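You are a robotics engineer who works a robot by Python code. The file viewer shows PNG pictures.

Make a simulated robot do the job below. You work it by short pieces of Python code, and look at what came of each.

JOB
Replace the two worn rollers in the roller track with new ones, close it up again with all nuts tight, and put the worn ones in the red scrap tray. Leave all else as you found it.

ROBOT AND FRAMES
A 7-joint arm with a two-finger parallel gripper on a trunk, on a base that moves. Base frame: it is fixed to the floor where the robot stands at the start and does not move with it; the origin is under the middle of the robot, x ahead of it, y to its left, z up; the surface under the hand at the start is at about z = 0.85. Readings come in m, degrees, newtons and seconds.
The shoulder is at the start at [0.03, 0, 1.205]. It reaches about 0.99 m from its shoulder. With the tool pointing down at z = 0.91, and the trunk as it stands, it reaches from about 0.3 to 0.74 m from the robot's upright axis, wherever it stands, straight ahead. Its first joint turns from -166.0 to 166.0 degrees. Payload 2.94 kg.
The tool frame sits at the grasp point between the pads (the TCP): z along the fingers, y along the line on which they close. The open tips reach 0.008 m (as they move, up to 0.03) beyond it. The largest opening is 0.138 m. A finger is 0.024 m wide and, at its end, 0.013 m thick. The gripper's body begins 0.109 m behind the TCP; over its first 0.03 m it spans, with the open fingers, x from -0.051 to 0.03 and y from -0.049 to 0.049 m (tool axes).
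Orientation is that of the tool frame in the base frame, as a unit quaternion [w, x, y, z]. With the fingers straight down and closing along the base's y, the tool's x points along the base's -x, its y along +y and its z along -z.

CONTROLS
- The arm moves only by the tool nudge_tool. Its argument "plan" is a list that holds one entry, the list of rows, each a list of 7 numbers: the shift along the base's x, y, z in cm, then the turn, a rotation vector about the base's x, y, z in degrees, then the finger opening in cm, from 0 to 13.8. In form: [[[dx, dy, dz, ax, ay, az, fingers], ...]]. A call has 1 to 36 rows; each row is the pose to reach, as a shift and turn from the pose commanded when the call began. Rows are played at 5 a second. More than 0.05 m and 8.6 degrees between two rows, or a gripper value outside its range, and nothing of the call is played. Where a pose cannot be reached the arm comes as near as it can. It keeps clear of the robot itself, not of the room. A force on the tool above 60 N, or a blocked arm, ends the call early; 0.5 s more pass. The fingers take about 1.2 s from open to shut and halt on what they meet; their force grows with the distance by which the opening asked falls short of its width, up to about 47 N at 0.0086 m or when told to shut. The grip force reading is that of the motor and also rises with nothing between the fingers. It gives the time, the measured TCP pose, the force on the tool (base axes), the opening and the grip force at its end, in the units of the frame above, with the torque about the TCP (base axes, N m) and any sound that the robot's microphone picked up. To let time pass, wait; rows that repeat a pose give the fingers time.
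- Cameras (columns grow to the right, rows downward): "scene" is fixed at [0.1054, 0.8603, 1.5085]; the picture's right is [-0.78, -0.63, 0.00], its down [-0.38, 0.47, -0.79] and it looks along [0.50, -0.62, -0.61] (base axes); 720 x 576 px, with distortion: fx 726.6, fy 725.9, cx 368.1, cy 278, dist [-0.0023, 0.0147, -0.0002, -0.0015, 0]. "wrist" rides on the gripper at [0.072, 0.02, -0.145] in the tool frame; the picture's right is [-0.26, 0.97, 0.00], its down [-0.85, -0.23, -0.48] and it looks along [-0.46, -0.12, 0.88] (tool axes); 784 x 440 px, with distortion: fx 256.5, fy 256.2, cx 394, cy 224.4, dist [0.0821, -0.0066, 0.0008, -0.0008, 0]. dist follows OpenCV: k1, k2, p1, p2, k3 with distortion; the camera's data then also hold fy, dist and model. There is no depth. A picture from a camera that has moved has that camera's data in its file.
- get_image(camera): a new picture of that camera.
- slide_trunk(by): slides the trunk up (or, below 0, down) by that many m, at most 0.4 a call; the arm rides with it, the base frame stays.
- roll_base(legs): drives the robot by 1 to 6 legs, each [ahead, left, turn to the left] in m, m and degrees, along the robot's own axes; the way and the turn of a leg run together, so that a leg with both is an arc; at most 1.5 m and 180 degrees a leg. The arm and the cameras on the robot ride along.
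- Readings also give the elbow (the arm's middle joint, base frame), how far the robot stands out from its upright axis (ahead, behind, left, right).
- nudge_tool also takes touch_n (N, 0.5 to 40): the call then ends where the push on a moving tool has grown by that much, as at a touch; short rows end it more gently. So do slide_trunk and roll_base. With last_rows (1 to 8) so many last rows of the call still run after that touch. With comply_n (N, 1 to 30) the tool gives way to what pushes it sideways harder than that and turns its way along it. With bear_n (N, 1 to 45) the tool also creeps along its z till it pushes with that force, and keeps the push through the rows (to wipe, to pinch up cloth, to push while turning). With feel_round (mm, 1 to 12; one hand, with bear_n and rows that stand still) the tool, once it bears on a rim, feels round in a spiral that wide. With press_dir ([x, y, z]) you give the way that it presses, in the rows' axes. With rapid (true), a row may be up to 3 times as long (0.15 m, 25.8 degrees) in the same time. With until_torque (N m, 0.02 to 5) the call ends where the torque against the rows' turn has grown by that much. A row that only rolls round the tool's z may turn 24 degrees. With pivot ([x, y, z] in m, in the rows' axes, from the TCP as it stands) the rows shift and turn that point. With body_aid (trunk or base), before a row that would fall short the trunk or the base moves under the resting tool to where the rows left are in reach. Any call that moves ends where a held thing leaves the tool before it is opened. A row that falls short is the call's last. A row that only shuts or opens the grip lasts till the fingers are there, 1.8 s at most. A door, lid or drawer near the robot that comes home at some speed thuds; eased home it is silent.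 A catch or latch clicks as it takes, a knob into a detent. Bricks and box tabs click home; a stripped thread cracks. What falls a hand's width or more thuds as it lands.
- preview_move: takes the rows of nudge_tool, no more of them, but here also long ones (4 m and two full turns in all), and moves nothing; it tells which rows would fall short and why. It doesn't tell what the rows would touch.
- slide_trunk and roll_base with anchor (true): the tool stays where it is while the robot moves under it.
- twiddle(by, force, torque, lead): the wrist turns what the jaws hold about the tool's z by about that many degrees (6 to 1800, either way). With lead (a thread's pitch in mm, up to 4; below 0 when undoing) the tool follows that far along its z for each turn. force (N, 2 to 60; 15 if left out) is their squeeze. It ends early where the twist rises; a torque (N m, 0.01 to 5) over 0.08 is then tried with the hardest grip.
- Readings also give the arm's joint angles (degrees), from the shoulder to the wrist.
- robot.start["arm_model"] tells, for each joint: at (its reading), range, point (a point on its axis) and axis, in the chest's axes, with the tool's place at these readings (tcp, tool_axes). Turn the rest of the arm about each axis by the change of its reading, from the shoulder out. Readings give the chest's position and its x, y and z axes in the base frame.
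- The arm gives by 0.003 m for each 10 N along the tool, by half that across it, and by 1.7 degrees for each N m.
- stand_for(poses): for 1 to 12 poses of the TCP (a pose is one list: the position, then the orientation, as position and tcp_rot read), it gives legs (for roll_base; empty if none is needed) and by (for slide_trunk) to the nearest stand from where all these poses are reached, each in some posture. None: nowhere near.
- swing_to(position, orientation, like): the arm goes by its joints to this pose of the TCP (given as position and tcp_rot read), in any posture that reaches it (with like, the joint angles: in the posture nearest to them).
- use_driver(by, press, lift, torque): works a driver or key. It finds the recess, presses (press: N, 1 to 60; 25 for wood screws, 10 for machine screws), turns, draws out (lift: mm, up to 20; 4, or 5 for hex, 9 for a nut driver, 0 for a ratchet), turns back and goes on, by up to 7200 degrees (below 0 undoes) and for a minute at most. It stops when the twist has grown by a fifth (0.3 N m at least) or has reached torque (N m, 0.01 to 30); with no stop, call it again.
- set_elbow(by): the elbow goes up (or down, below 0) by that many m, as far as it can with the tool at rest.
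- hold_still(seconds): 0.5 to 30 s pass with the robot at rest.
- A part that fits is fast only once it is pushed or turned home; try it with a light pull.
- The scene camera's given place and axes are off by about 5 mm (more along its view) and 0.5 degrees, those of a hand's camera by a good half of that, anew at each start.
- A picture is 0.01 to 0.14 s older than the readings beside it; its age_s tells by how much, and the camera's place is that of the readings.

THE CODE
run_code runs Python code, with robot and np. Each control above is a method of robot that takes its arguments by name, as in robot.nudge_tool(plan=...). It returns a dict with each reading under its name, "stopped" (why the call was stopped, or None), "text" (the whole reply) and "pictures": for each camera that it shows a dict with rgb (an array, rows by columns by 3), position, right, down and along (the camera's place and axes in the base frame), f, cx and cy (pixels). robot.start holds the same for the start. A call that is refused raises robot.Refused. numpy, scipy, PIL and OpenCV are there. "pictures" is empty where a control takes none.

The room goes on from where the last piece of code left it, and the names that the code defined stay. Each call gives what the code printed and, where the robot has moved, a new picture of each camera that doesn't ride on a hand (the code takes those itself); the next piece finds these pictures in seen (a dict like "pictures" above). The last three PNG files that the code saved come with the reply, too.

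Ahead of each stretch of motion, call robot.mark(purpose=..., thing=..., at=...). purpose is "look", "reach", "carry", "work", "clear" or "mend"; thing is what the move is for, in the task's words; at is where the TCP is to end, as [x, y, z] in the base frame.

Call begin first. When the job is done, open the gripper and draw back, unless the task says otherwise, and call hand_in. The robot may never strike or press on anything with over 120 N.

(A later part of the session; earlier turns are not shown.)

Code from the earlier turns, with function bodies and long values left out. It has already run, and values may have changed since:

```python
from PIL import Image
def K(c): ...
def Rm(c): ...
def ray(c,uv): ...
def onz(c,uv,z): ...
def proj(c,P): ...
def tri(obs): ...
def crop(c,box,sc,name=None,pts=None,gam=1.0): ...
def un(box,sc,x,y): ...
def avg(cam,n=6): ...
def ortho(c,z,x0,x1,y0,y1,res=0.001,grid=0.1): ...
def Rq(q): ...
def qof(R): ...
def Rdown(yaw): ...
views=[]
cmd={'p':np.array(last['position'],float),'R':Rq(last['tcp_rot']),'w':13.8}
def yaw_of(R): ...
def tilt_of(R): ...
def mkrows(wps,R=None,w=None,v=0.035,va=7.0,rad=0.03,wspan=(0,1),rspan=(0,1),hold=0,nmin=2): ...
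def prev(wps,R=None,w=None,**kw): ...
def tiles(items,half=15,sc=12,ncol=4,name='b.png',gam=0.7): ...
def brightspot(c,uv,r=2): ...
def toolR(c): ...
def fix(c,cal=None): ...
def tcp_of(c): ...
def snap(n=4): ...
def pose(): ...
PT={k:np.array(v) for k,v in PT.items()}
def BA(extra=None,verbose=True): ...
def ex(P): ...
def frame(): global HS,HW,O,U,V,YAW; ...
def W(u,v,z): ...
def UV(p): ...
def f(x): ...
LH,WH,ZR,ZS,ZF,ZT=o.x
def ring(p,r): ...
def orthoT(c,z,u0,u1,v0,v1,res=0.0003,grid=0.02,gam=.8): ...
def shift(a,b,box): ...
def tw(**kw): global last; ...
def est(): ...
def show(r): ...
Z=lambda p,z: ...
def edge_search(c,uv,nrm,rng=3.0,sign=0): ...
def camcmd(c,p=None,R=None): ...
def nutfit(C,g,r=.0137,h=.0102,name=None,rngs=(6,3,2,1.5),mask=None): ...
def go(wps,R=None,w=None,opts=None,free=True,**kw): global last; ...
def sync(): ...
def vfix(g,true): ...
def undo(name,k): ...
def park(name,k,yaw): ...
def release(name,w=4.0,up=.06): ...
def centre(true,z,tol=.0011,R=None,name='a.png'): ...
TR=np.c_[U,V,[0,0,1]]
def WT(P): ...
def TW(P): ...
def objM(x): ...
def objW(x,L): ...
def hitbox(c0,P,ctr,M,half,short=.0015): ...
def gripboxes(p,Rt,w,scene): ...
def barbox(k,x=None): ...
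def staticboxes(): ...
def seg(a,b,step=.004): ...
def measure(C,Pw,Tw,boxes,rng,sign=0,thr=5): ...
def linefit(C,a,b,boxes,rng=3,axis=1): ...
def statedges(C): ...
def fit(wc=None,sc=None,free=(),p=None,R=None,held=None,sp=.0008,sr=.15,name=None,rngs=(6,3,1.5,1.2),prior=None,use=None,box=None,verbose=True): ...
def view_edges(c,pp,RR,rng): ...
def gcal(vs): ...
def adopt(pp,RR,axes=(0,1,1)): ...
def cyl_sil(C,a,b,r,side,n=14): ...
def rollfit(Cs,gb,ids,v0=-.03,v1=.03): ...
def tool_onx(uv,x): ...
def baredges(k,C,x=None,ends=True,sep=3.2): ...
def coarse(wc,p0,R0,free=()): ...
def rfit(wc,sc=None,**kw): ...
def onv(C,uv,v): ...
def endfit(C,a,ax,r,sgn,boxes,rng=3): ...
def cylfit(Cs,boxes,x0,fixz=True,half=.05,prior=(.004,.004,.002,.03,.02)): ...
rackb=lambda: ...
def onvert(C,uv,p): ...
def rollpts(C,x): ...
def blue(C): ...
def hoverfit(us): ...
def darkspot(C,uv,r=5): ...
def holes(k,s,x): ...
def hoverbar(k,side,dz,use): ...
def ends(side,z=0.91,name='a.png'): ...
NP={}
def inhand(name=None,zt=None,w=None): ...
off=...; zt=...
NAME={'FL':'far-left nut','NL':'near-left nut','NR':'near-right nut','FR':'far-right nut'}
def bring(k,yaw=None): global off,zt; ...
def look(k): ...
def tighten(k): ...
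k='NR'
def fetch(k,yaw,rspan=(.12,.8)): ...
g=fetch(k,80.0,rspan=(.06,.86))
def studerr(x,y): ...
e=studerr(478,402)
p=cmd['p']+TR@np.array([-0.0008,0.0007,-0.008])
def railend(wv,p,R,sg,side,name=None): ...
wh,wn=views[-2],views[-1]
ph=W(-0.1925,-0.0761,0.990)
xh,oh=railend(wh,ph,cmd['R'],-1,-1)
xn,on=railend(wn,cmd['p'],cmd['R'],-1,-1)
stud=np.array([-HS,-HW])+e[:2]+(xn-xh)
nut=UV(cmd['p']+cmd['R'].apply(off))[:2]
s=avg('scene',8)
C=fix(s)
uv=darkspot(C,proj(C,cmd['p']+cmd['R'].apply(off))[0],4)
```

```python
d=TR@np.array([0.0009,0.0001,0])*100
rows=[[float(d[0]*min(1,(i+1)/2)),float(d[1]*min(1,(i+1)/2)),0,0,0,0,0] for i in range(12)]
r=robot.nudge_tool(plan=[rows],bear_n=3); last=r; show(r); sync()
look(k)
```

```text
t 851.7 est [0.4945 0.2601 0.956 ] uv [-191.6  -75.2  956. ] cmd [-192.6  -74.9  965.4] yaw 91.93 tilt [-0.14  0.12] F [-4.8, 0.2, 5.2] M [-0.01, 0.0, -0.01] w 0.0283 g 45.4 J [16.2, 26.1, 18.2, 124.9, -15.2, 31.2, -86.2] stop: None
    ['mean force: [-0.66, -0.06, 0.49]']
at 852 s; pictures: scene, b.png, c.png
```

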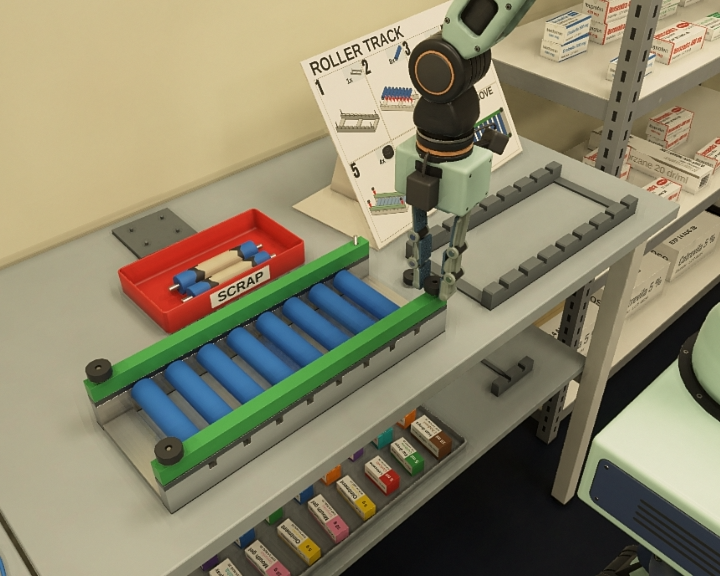

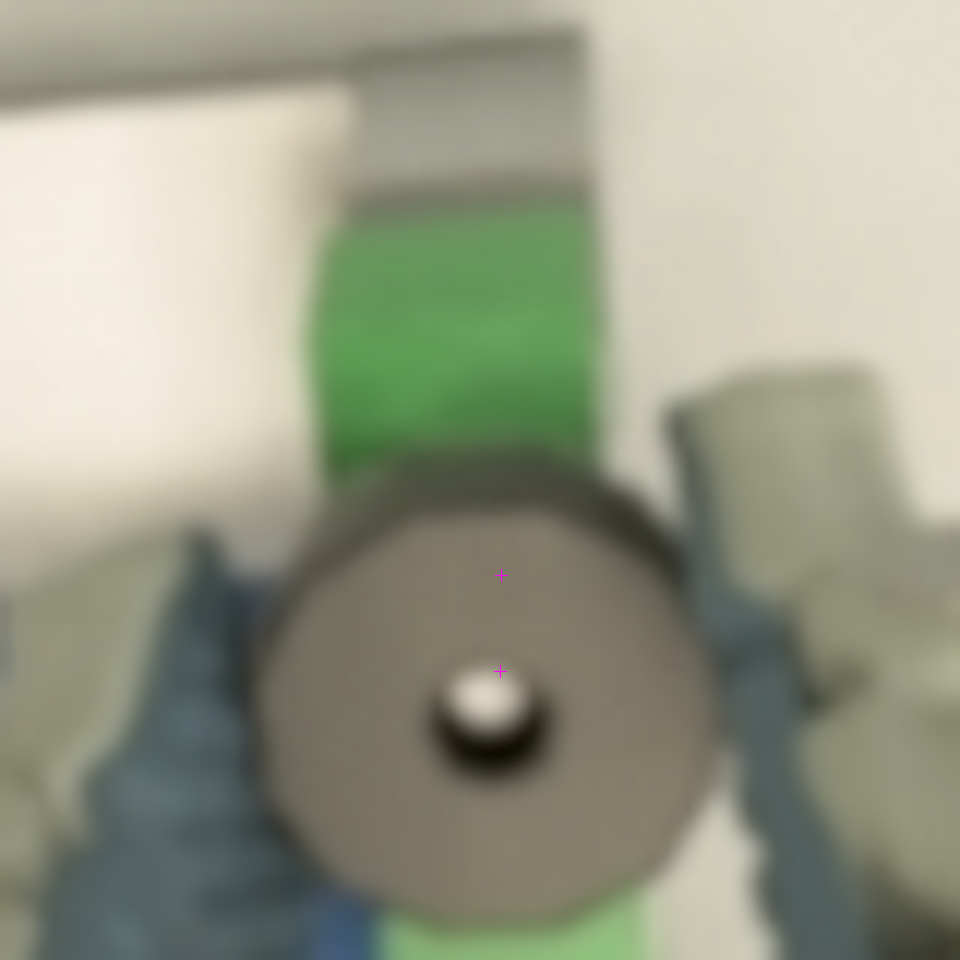

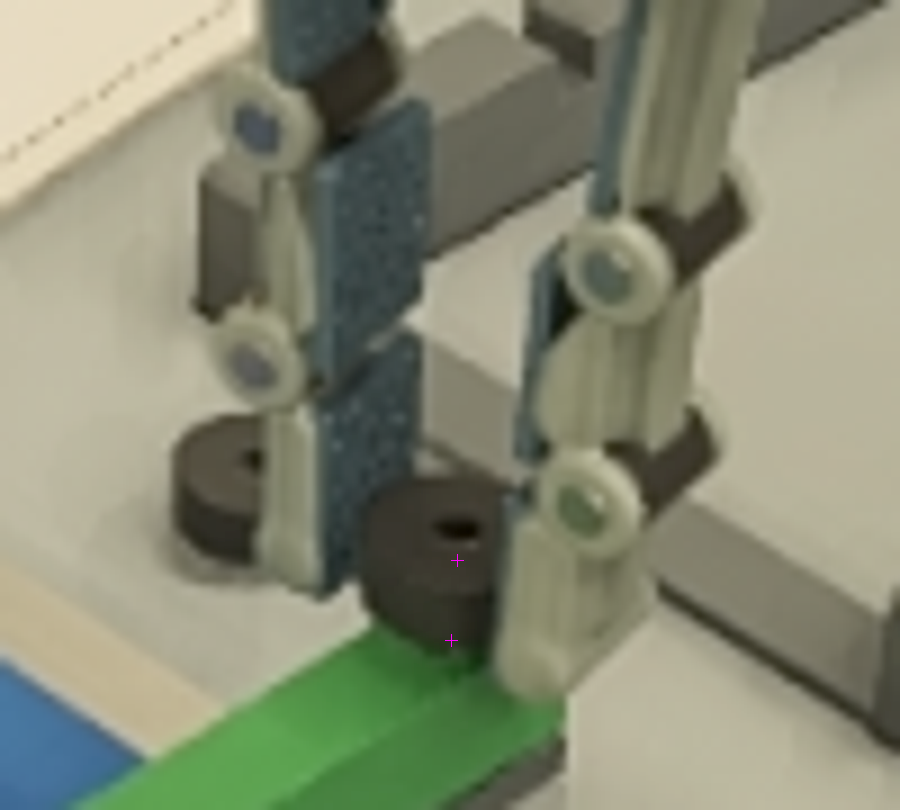

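```python
r=tighten(k)
```

```text
t 919.3 est [0.4937 0.2604 0.9511] uv [-191.5  -76.1  951.1] cmd [-191.6  -75.2  956. ] yaw 141.36 tilt [0.1  0.33] F [-0.1, -0.2, 0.0] M [-0.01, -0.01, 0.03] w 0.0411 g 0.0 J [-43.5, 37.1, -52.2, 125.2, 47.9, 40.5, 168.7] stop: None
    ['mean force: [-0.15, 0.11, -0.73]', 'fingers rolled: 1390.0', 'strokes: 8']
    read [0.4938, 0.2597, 0.9502] yaw 141.35
t 941.8 est [0.4935 0.2608 0.9503] uv [-191.1  -76.3  950.3] cmd [-191.6  -75.2  956. ] yaw -138.57 tilt [0.56 0.52] F [-0.3, 0.4, -0.7] M [-0.01, 0.0, 0.02] w 0.0413 g 0.0 J [-28.3, 29.5, -33.3, 125.6, 31.3, 32.6, 102.5] stop: the twist at the wrist rose to the torque asked for
    ['mean force: [0.03, -0.12, 0.1]', 'fingers rolled: 146.0', 'strokes: 3']
    read [0.4937, 0.2609, 0.951] yaw -138.67
at 942 s; pictures: scene, b.png, c.png
```

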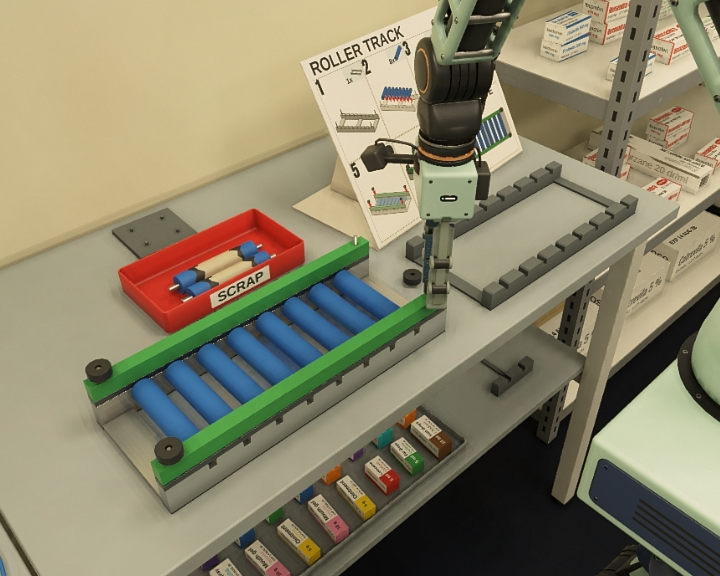

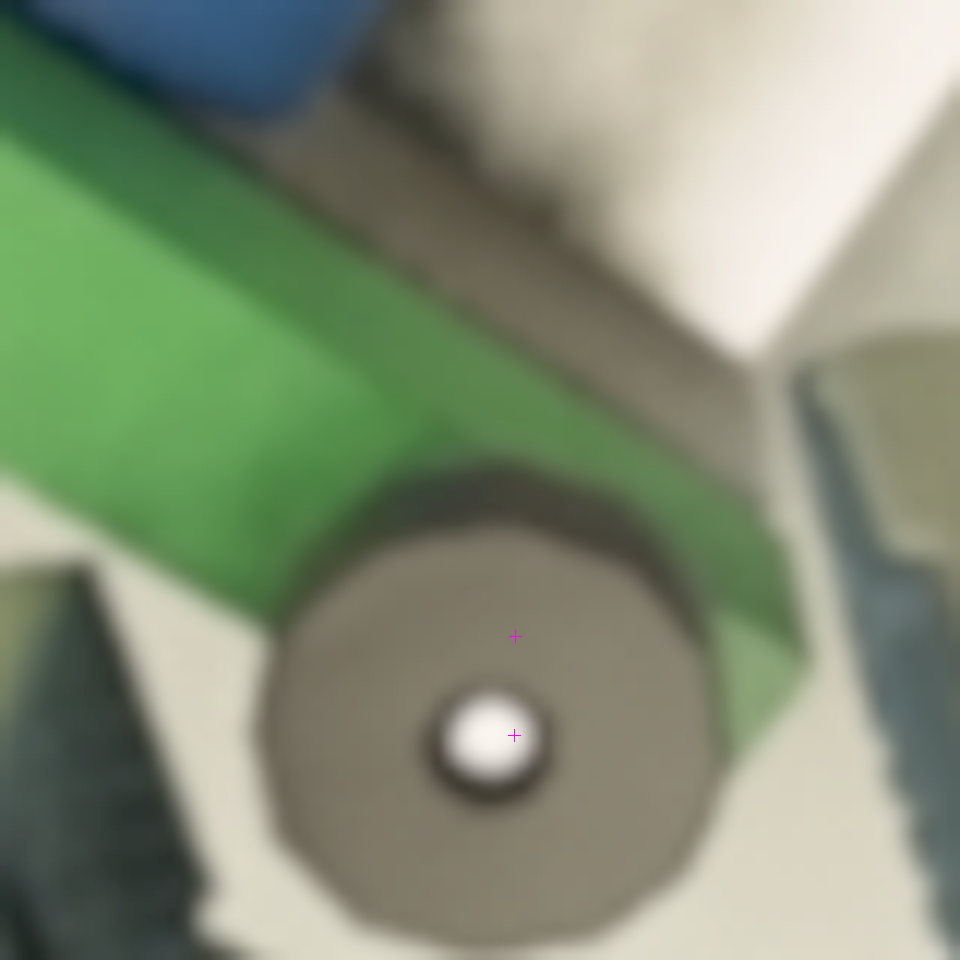

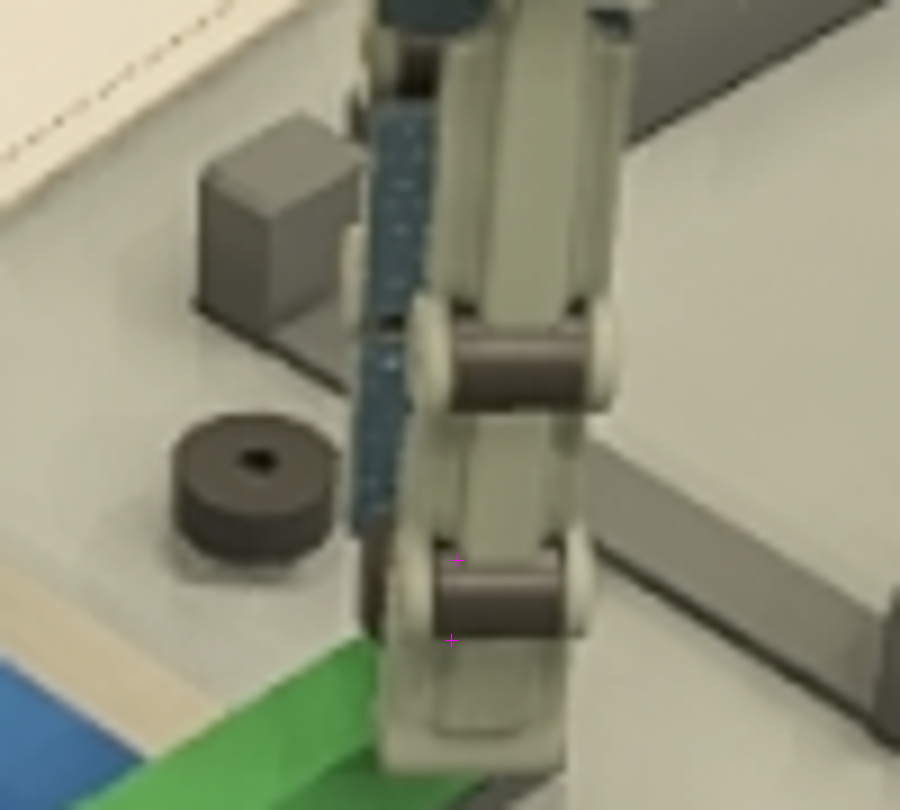

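```python
k='FR'
g=fetch(k,YAW-90,rspan=(.17,.7))
if g is not None: bring(k,YAW-10)
```

```text
t 944.6 est [0.5802 0.1871 0.9006] uv [-251.8   19.9  900.6] cmd [-252.    19.5  900.8] yaw -98.08 tilt [-0.16 -0.11] F [-0.2, -0.2, -0.2] M [0.0, -0.02, -0.02] w 0.0397 g 0.1 J [-9.2, 44.2, -21.4, 104.6, 25.3, 36.2, 62.9] stop: None
(np.float64(0.08), 73, 0.12) nut - hand (uv mm) [  1.21  -0.76 -35.99]
vision shift mm [-0.22  1.43]
t 946.0 est [0.5795 0.1879 0.8826] uv [-251.1   19.1  882.6] cmd [-252.5   19.4  882.5] yaw -98.06 tilt [-0.15 -0.12] F [-0.2, 0.1, 0.1] M [0.03, 0.01, 0.01] w 0.0397 g 0.0 J [-8.6, 46.2, -20.3, 104.4, 26.2, 34.2, 62.3] stop: None
t 947.2 est [0.5795 0.1879 0.8825] uv [-251.1   19.1  882.5] cmd [-252.5   19.4  882.5] yaw -98.06 tilt [-0.15 -0.12] F [0.1, -0.2, -0.6] M [0.0, -0.01, -0.01] w 0.0279 g 45.5 J [-8.6, 46.2, -20.3, 104.4, 26.2, 34.2, 62.3] stop: None
    ['mean force: [0.13, -0.08, -0.02]']
in hand (tool mm) rim [-0.28 -0.18 17.68] (np.float64(0.02), 40, 0.11) hole [-0.02 -0.46 17.68]
t 951.4 est [0.6435 0.2402 0.9892] uv [-190.3   75.1  989.2] cmd [-191.8   75.6  989.5] yaw -18.00 tilt [0.25 0.21] F [1.2, -0.8, -0.2] M [-0.01, 0.01, -0.03] w 0.0279 g 45.3 J [-3.5, 38.2, -5.2, 92.5, 4.5, 49.3, 6.8] stop: None
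at 951 s; pictures: scene, a.png, b.png, c.png
```

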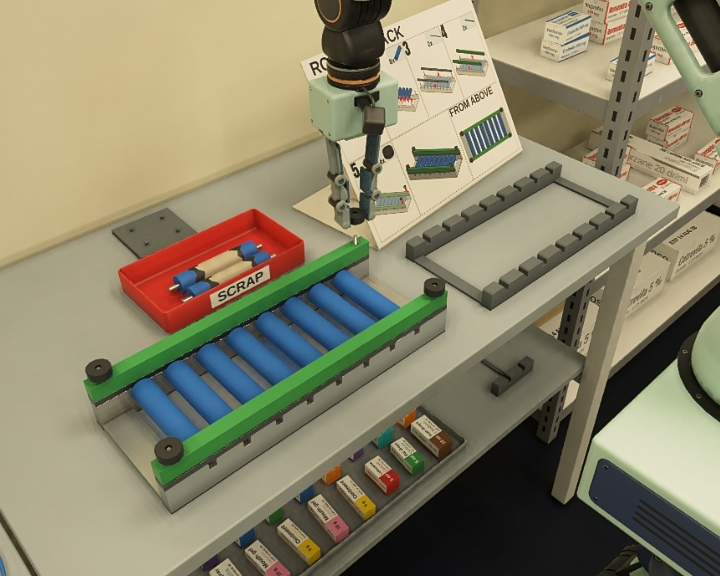

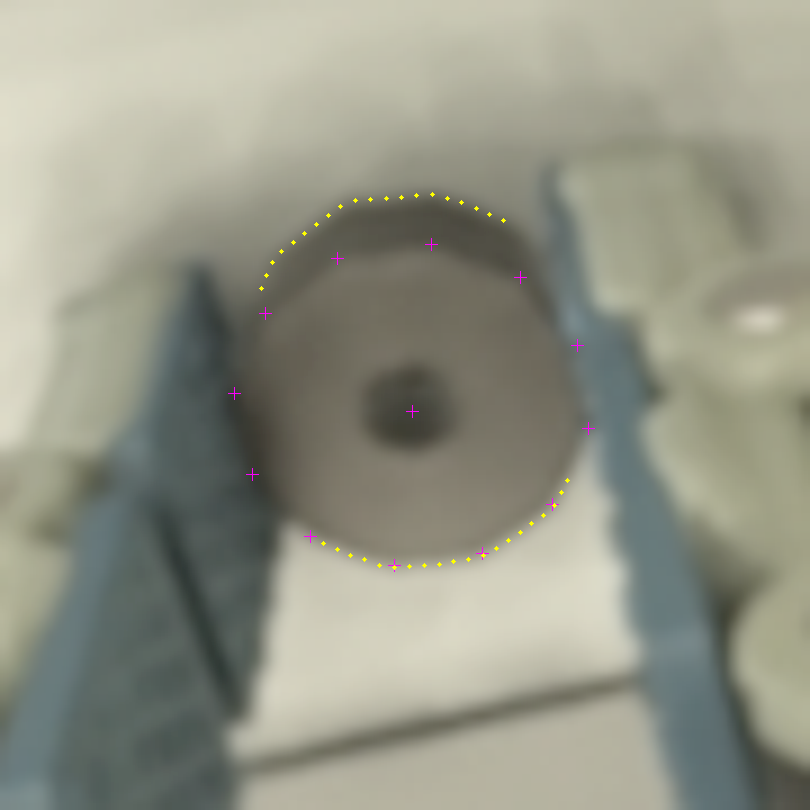

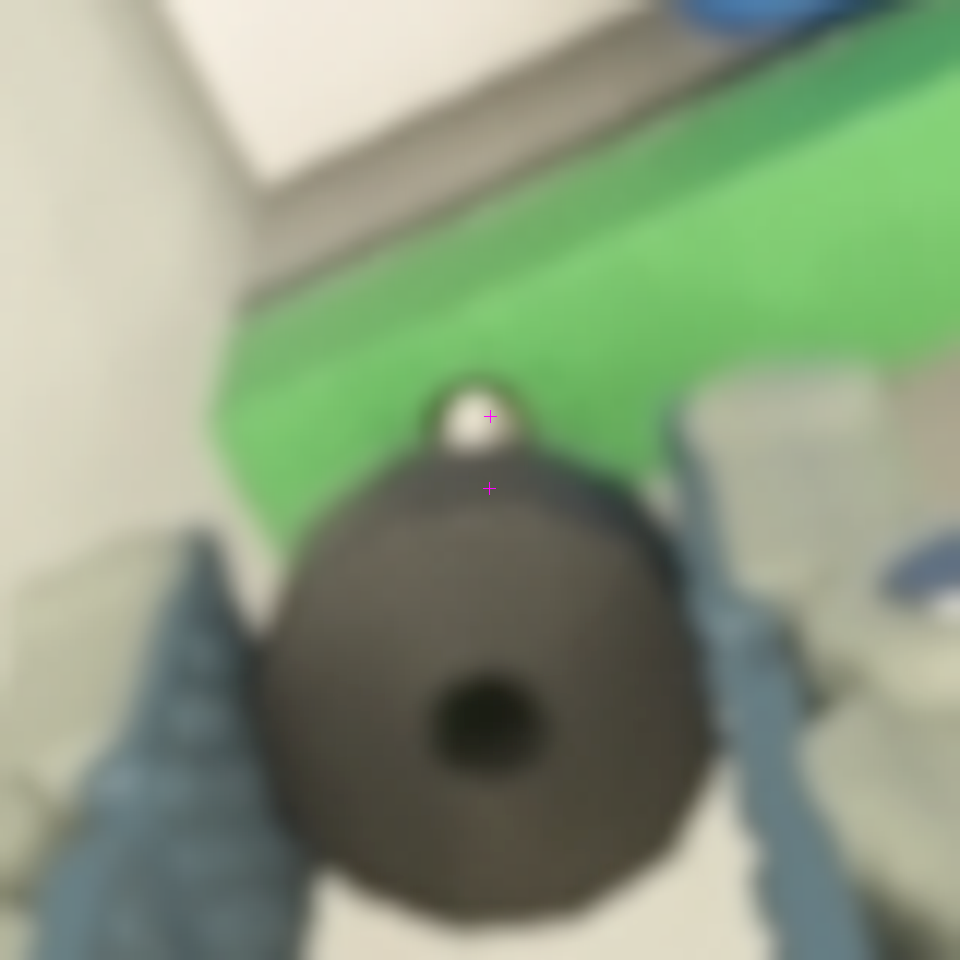

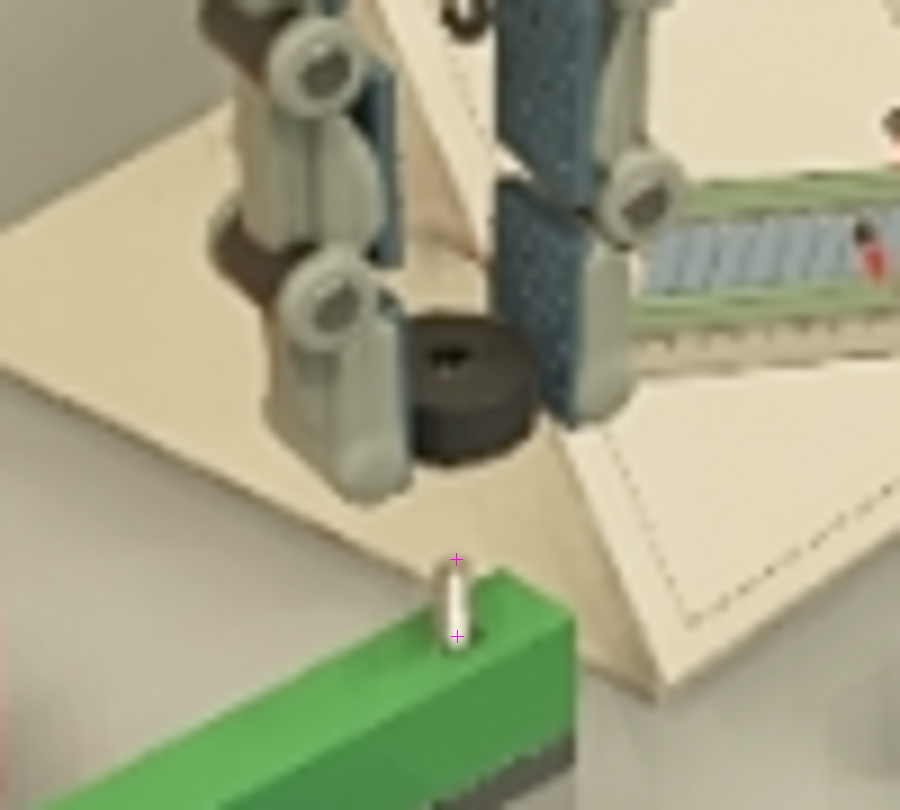

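```python
e=studerr(479,426)
s=avg('scene',8); C=fix(s); uv=darkspot(C,proj(C,cmd['p']+cmd['R'].apply(off))[0],4); print('scene nut',UV(onz(C,uv,est()[0][2]-zt))*1000)
p=cmd['p']+TR@(0.6*e)+[0,0,-0.008]
r=go([p,Z(p,0.954)],v=.005,rad=.002,opts=dict(touch_n=4),free=False)
look(k)
```

```text
stud off (uv mm) [-1.09  0.27  0.  ]
scene nut [-191.0094   75.442   971.5616]
t 953.9 est [0.6436 0.2389 0.9562] uv [-191.6   75.4  956.2] cmd [-191.6   75.4  956.2] yaw -18.06 tilt [0.2  0.09] F [0.7, -0.3, 0.0] M [-0.01, -0.01, 0.02] w 0.0279 g 45.6 J [-3.3, 41.5, -5.0, 93.0, 4.8, 45.6, 6.5] stop: stopped in row 10: the force on the tool changed by as much as was asked; the commanded pose now lies on the row's line, as far along as the tool got
    ["stopped in row 10: the force on the tool changed by as much as was asked; the commanded pose now lies on the row's line, as far along as the tool got"]
at 954 s; pictures: scene, b.png, c.png
```

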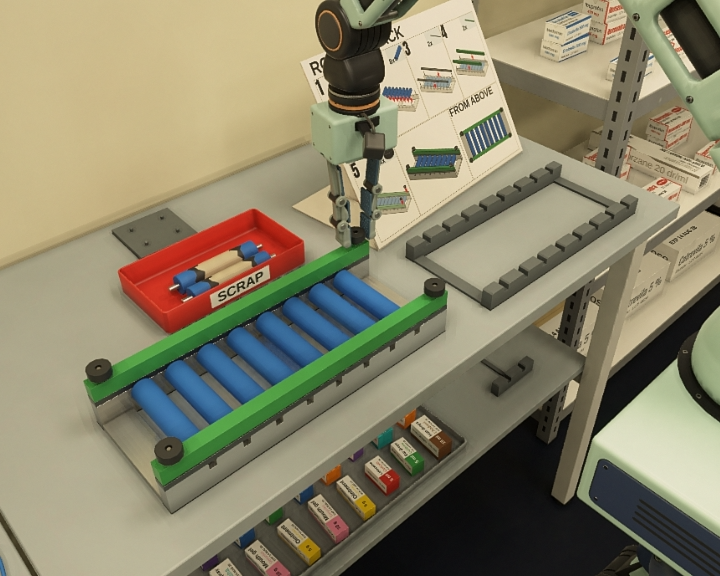

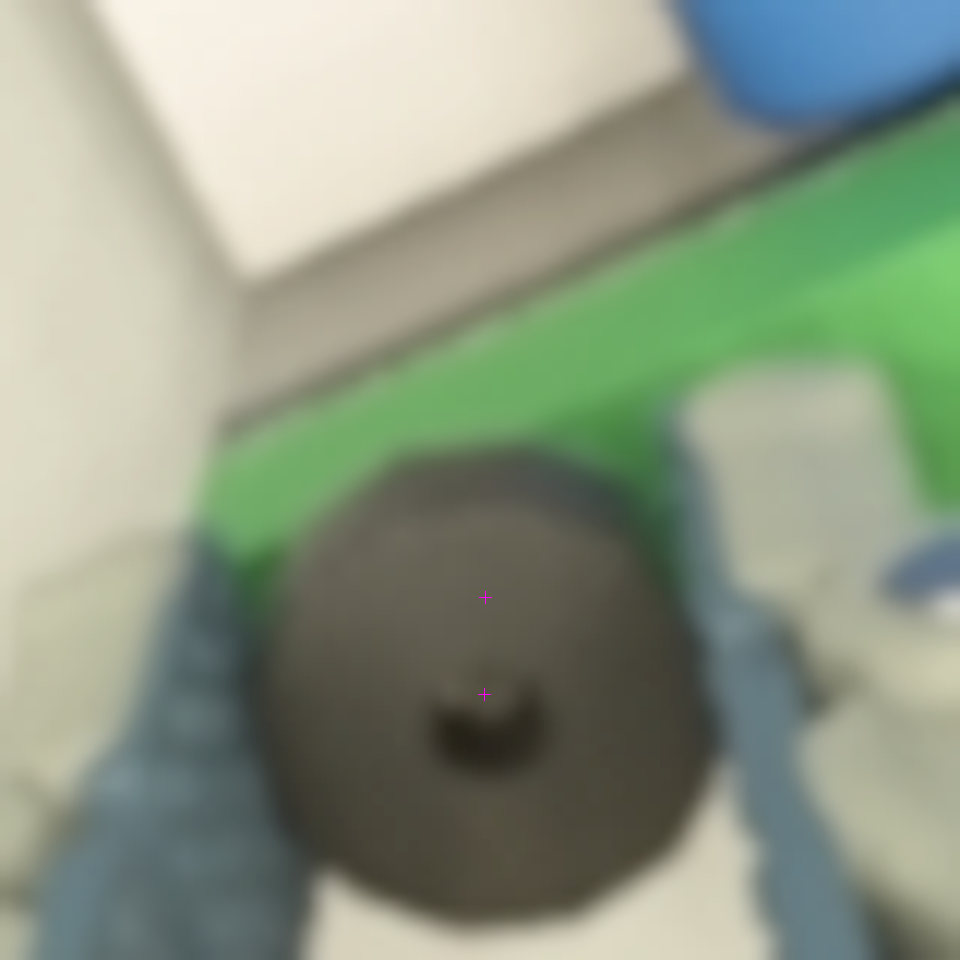

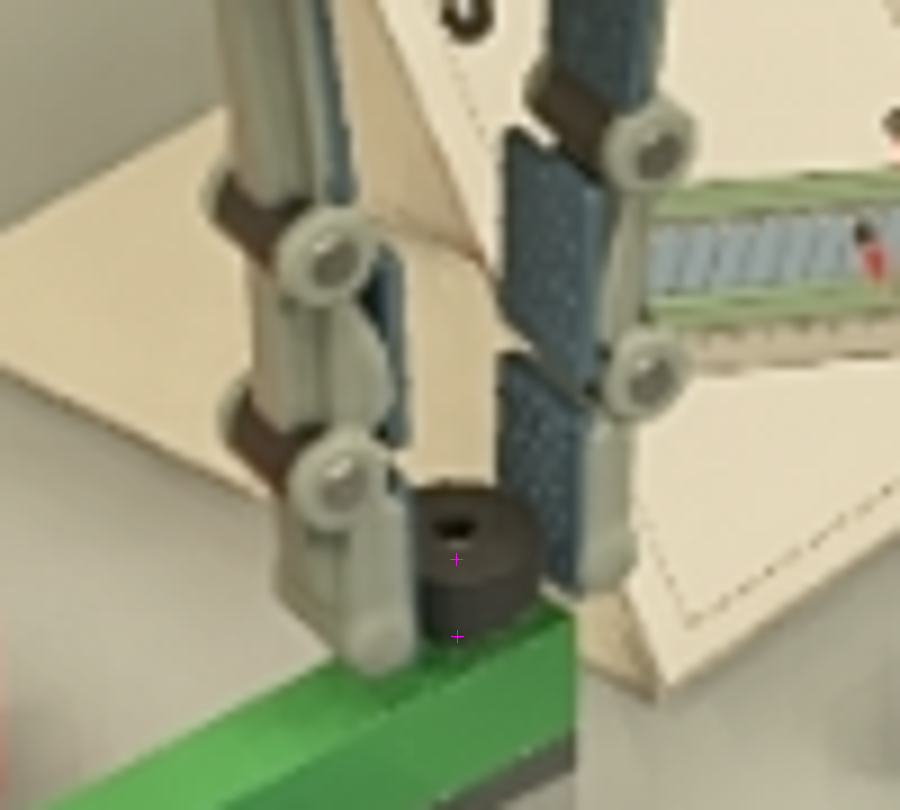

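```python
r=tighten(k)
```

```text
t 1020.1 est [0.6447 0.2388 0.9539] uv [-191.6   76.5  953.9] cmd [-191.6   75.4  956.2] yaw 161.05 tilt [ 0.32 -0.11] F [0.2, -0.8, 0.4] M [-0.02, -0.02, 0.0] w 0.041 g 0.0 J [-28.7, 49.9, -42.5, 93.1, 40.4, 53.1, 162.5] stop: None
    ['mean force: [0.18, 0.29, -0.02]', 'fingers rolled: 1260.0', 'strokes: 8']
    read [0.6448, 0.2381, 0.9544] yaw 161.00
t 1050.5 est [0.6441 0.2388 0.953 ] uv [-191.6   75.9  953. ] cmd [-191.6   75.4  956.2] yaw -53.29 tilt [ 0.51 -0.25] F [-0.3, -0.2, -0.5] M [0.02, 0.01, 0.0] w 0.0405 g 0.0 J [-6.8, 42.0, -9.7, 93.3, 9.0, 45.0, 38.8] stop: the twist at the wrist rose to the torque asked for
    ['mean force: [-0.01, 0.28, -0.07]', 'fingers rolled: 247.0', 'strokes: 4']
    read [0.644, 0.2386, 0.9534] yaw -53.23
at 1051 s; pictures: scene, b.png, c.png
```

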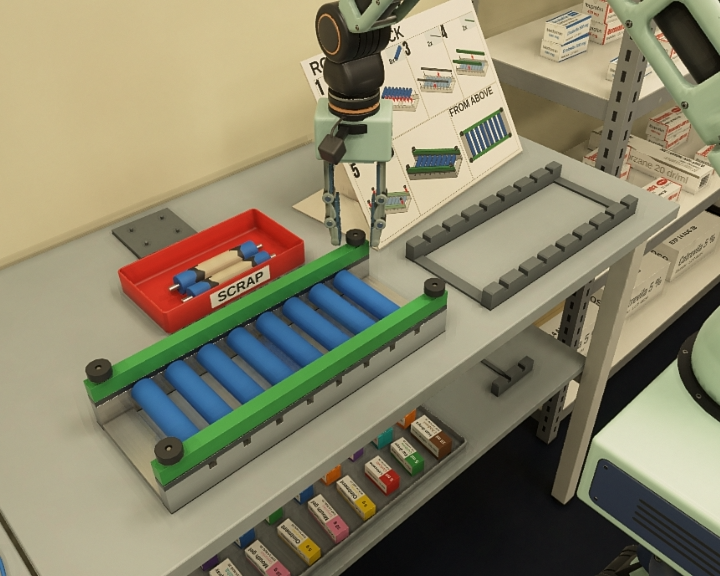

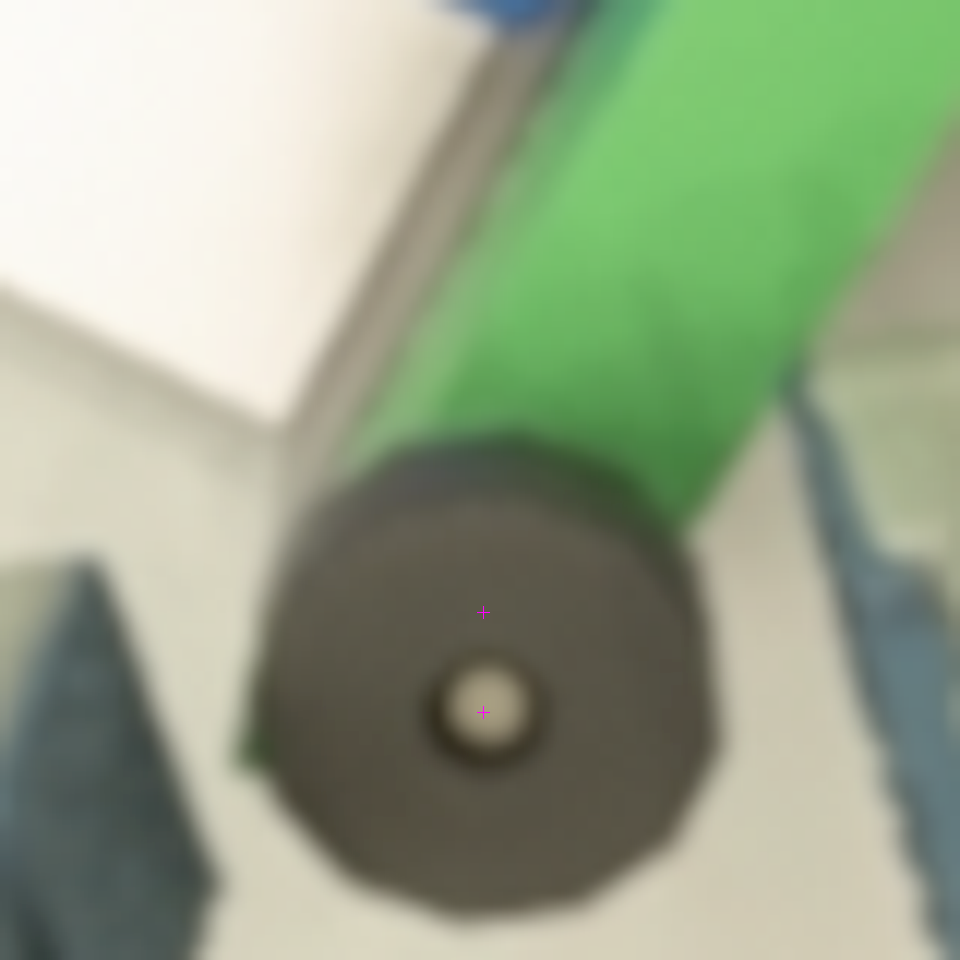

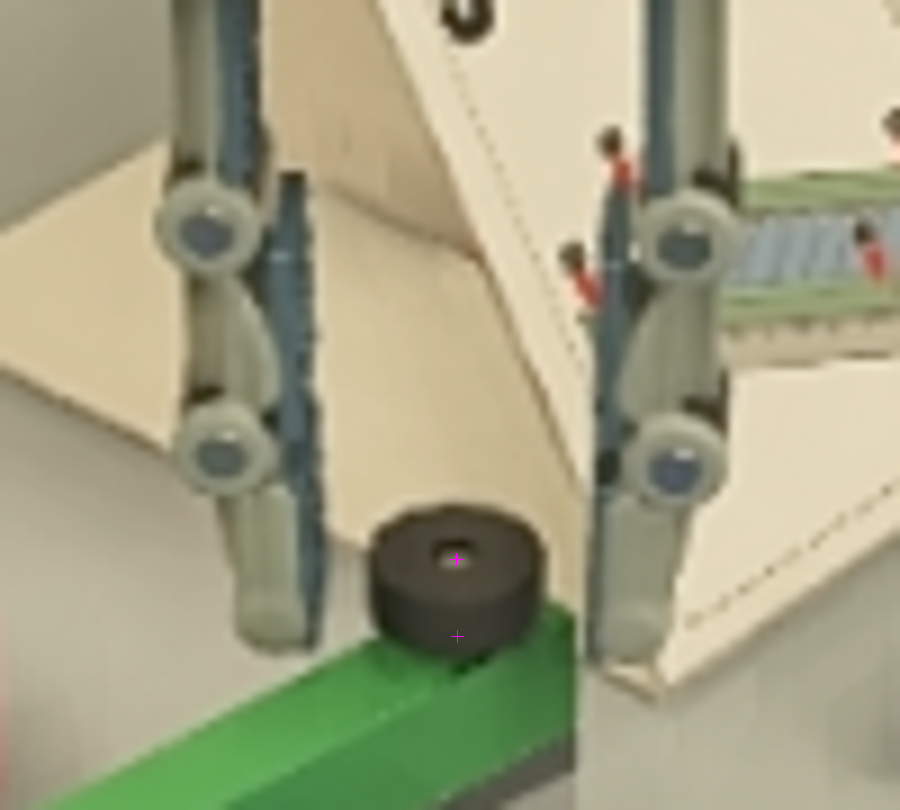

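```python
tgt=W(-0.15,-0.06,1.09)
robot.mark(purpose='clear',thing='roller track',at=tgt.tolist())
go([Z(cmd['p'],1.02),tgt],w=8.0,wspan=(.25,.9),rad=.04)
s=avg('scene',8); s0=robot.start['pictures']['scene']
C=fix(s); rows=[]
for im in (s0,s):
    t=[]
    for kk in ('FL','NL','NR','FR'):
        cu=proj(C,PT[kk])[0]; t.append(crop(im,(int(cu[0])-24,int(cu[1])-18,int(cu[0])+24,int(cu[1])+38),8,gam=.7))
    rows.append(np.hstack(t))
Image.fromarray(np.vstack(rows)).save('a.png')
Image.fromarray(np.hstack([s0['rgb'],s['rgb']])).save('b.png')
w=snap(); Image.fromarray(w['rgb']).resize((1568,880),Image.LANCZOS).save('w.png')
```

```text
t 1052.8 est [0.5153 0.2992 1.0901] uv [-150.   -60.1 1090.1] cmd [-150.   -60.1 1090. ] yaw -53.36 tilt [ 0.6  -0.31] F [0.2, -0.2, 0.3] M [-0.01, 0.05, 0.01] w 0.0797 g 0.1 J [-16.4, 11.5, -11.6, 116.3, 2.5, 51.9, 49.2] stop: None
at 1053 s; pictures: scene, a.png, b.png, w.png
```

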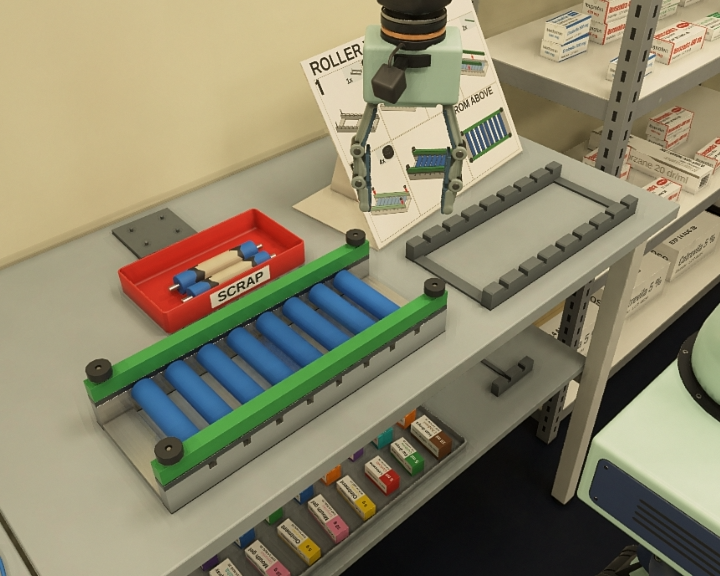

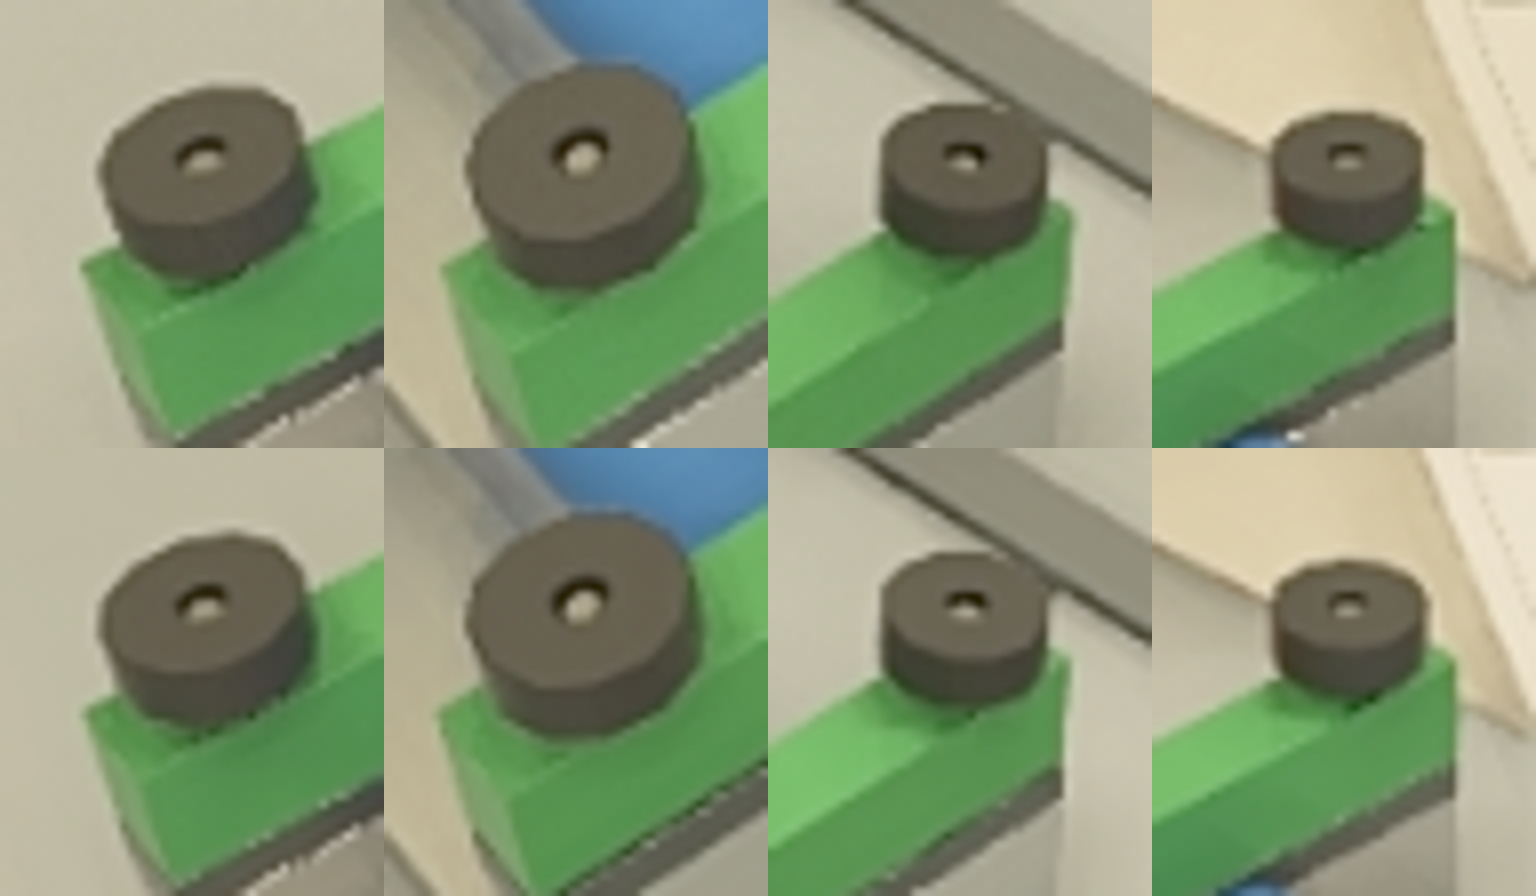

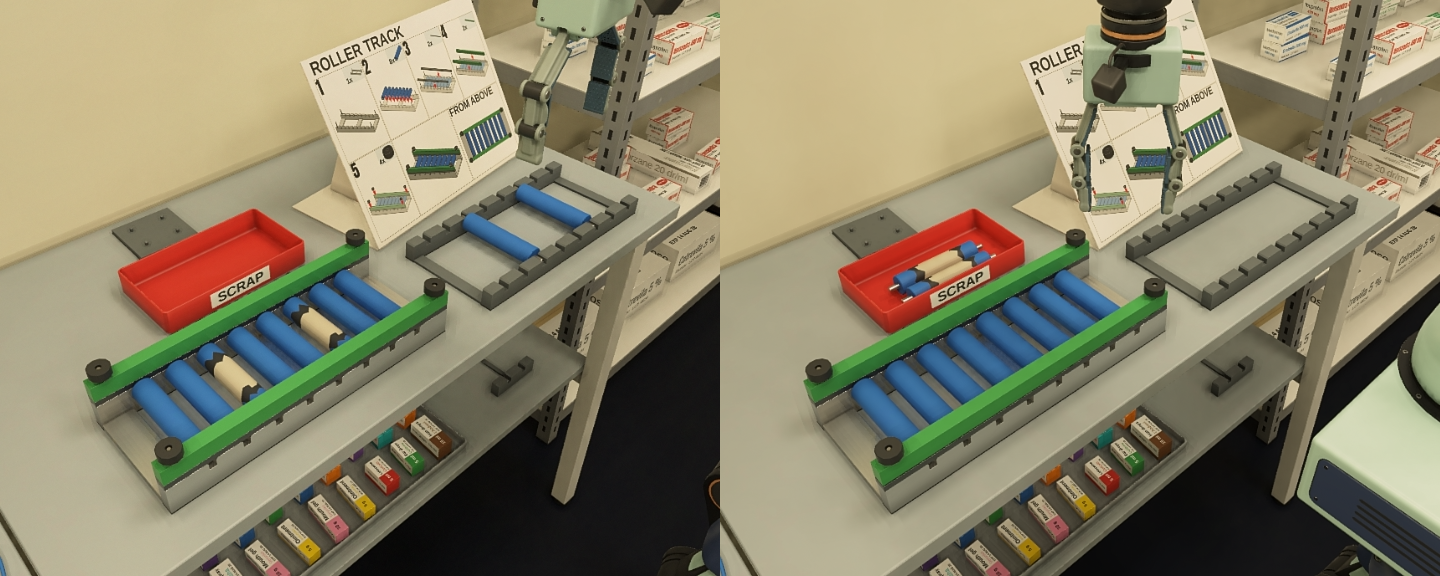

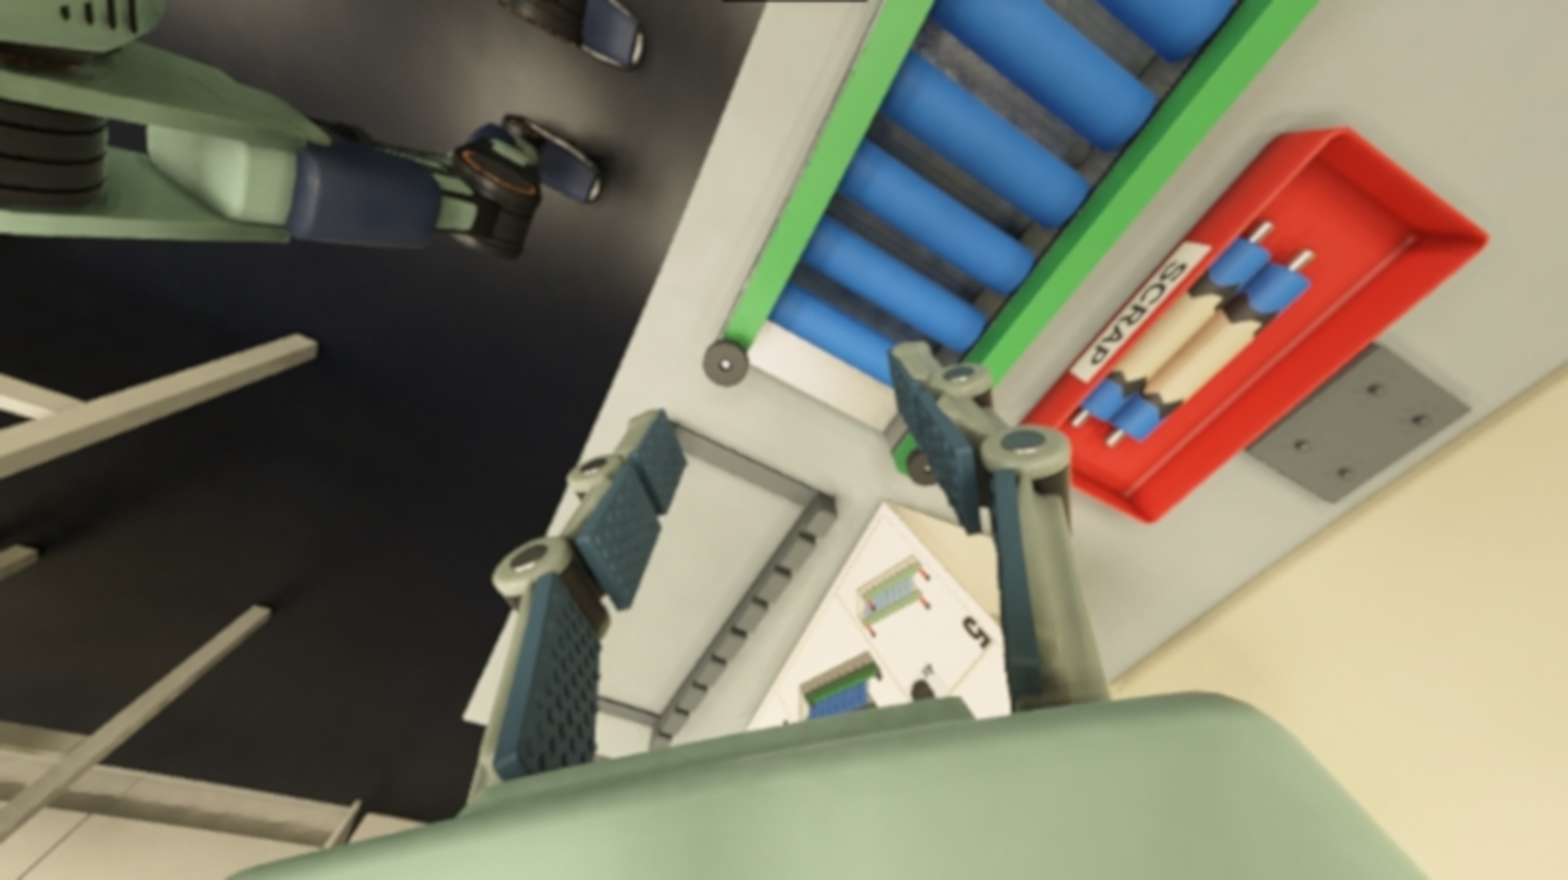

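Request:
hand_in()

```text
Handed in.
```

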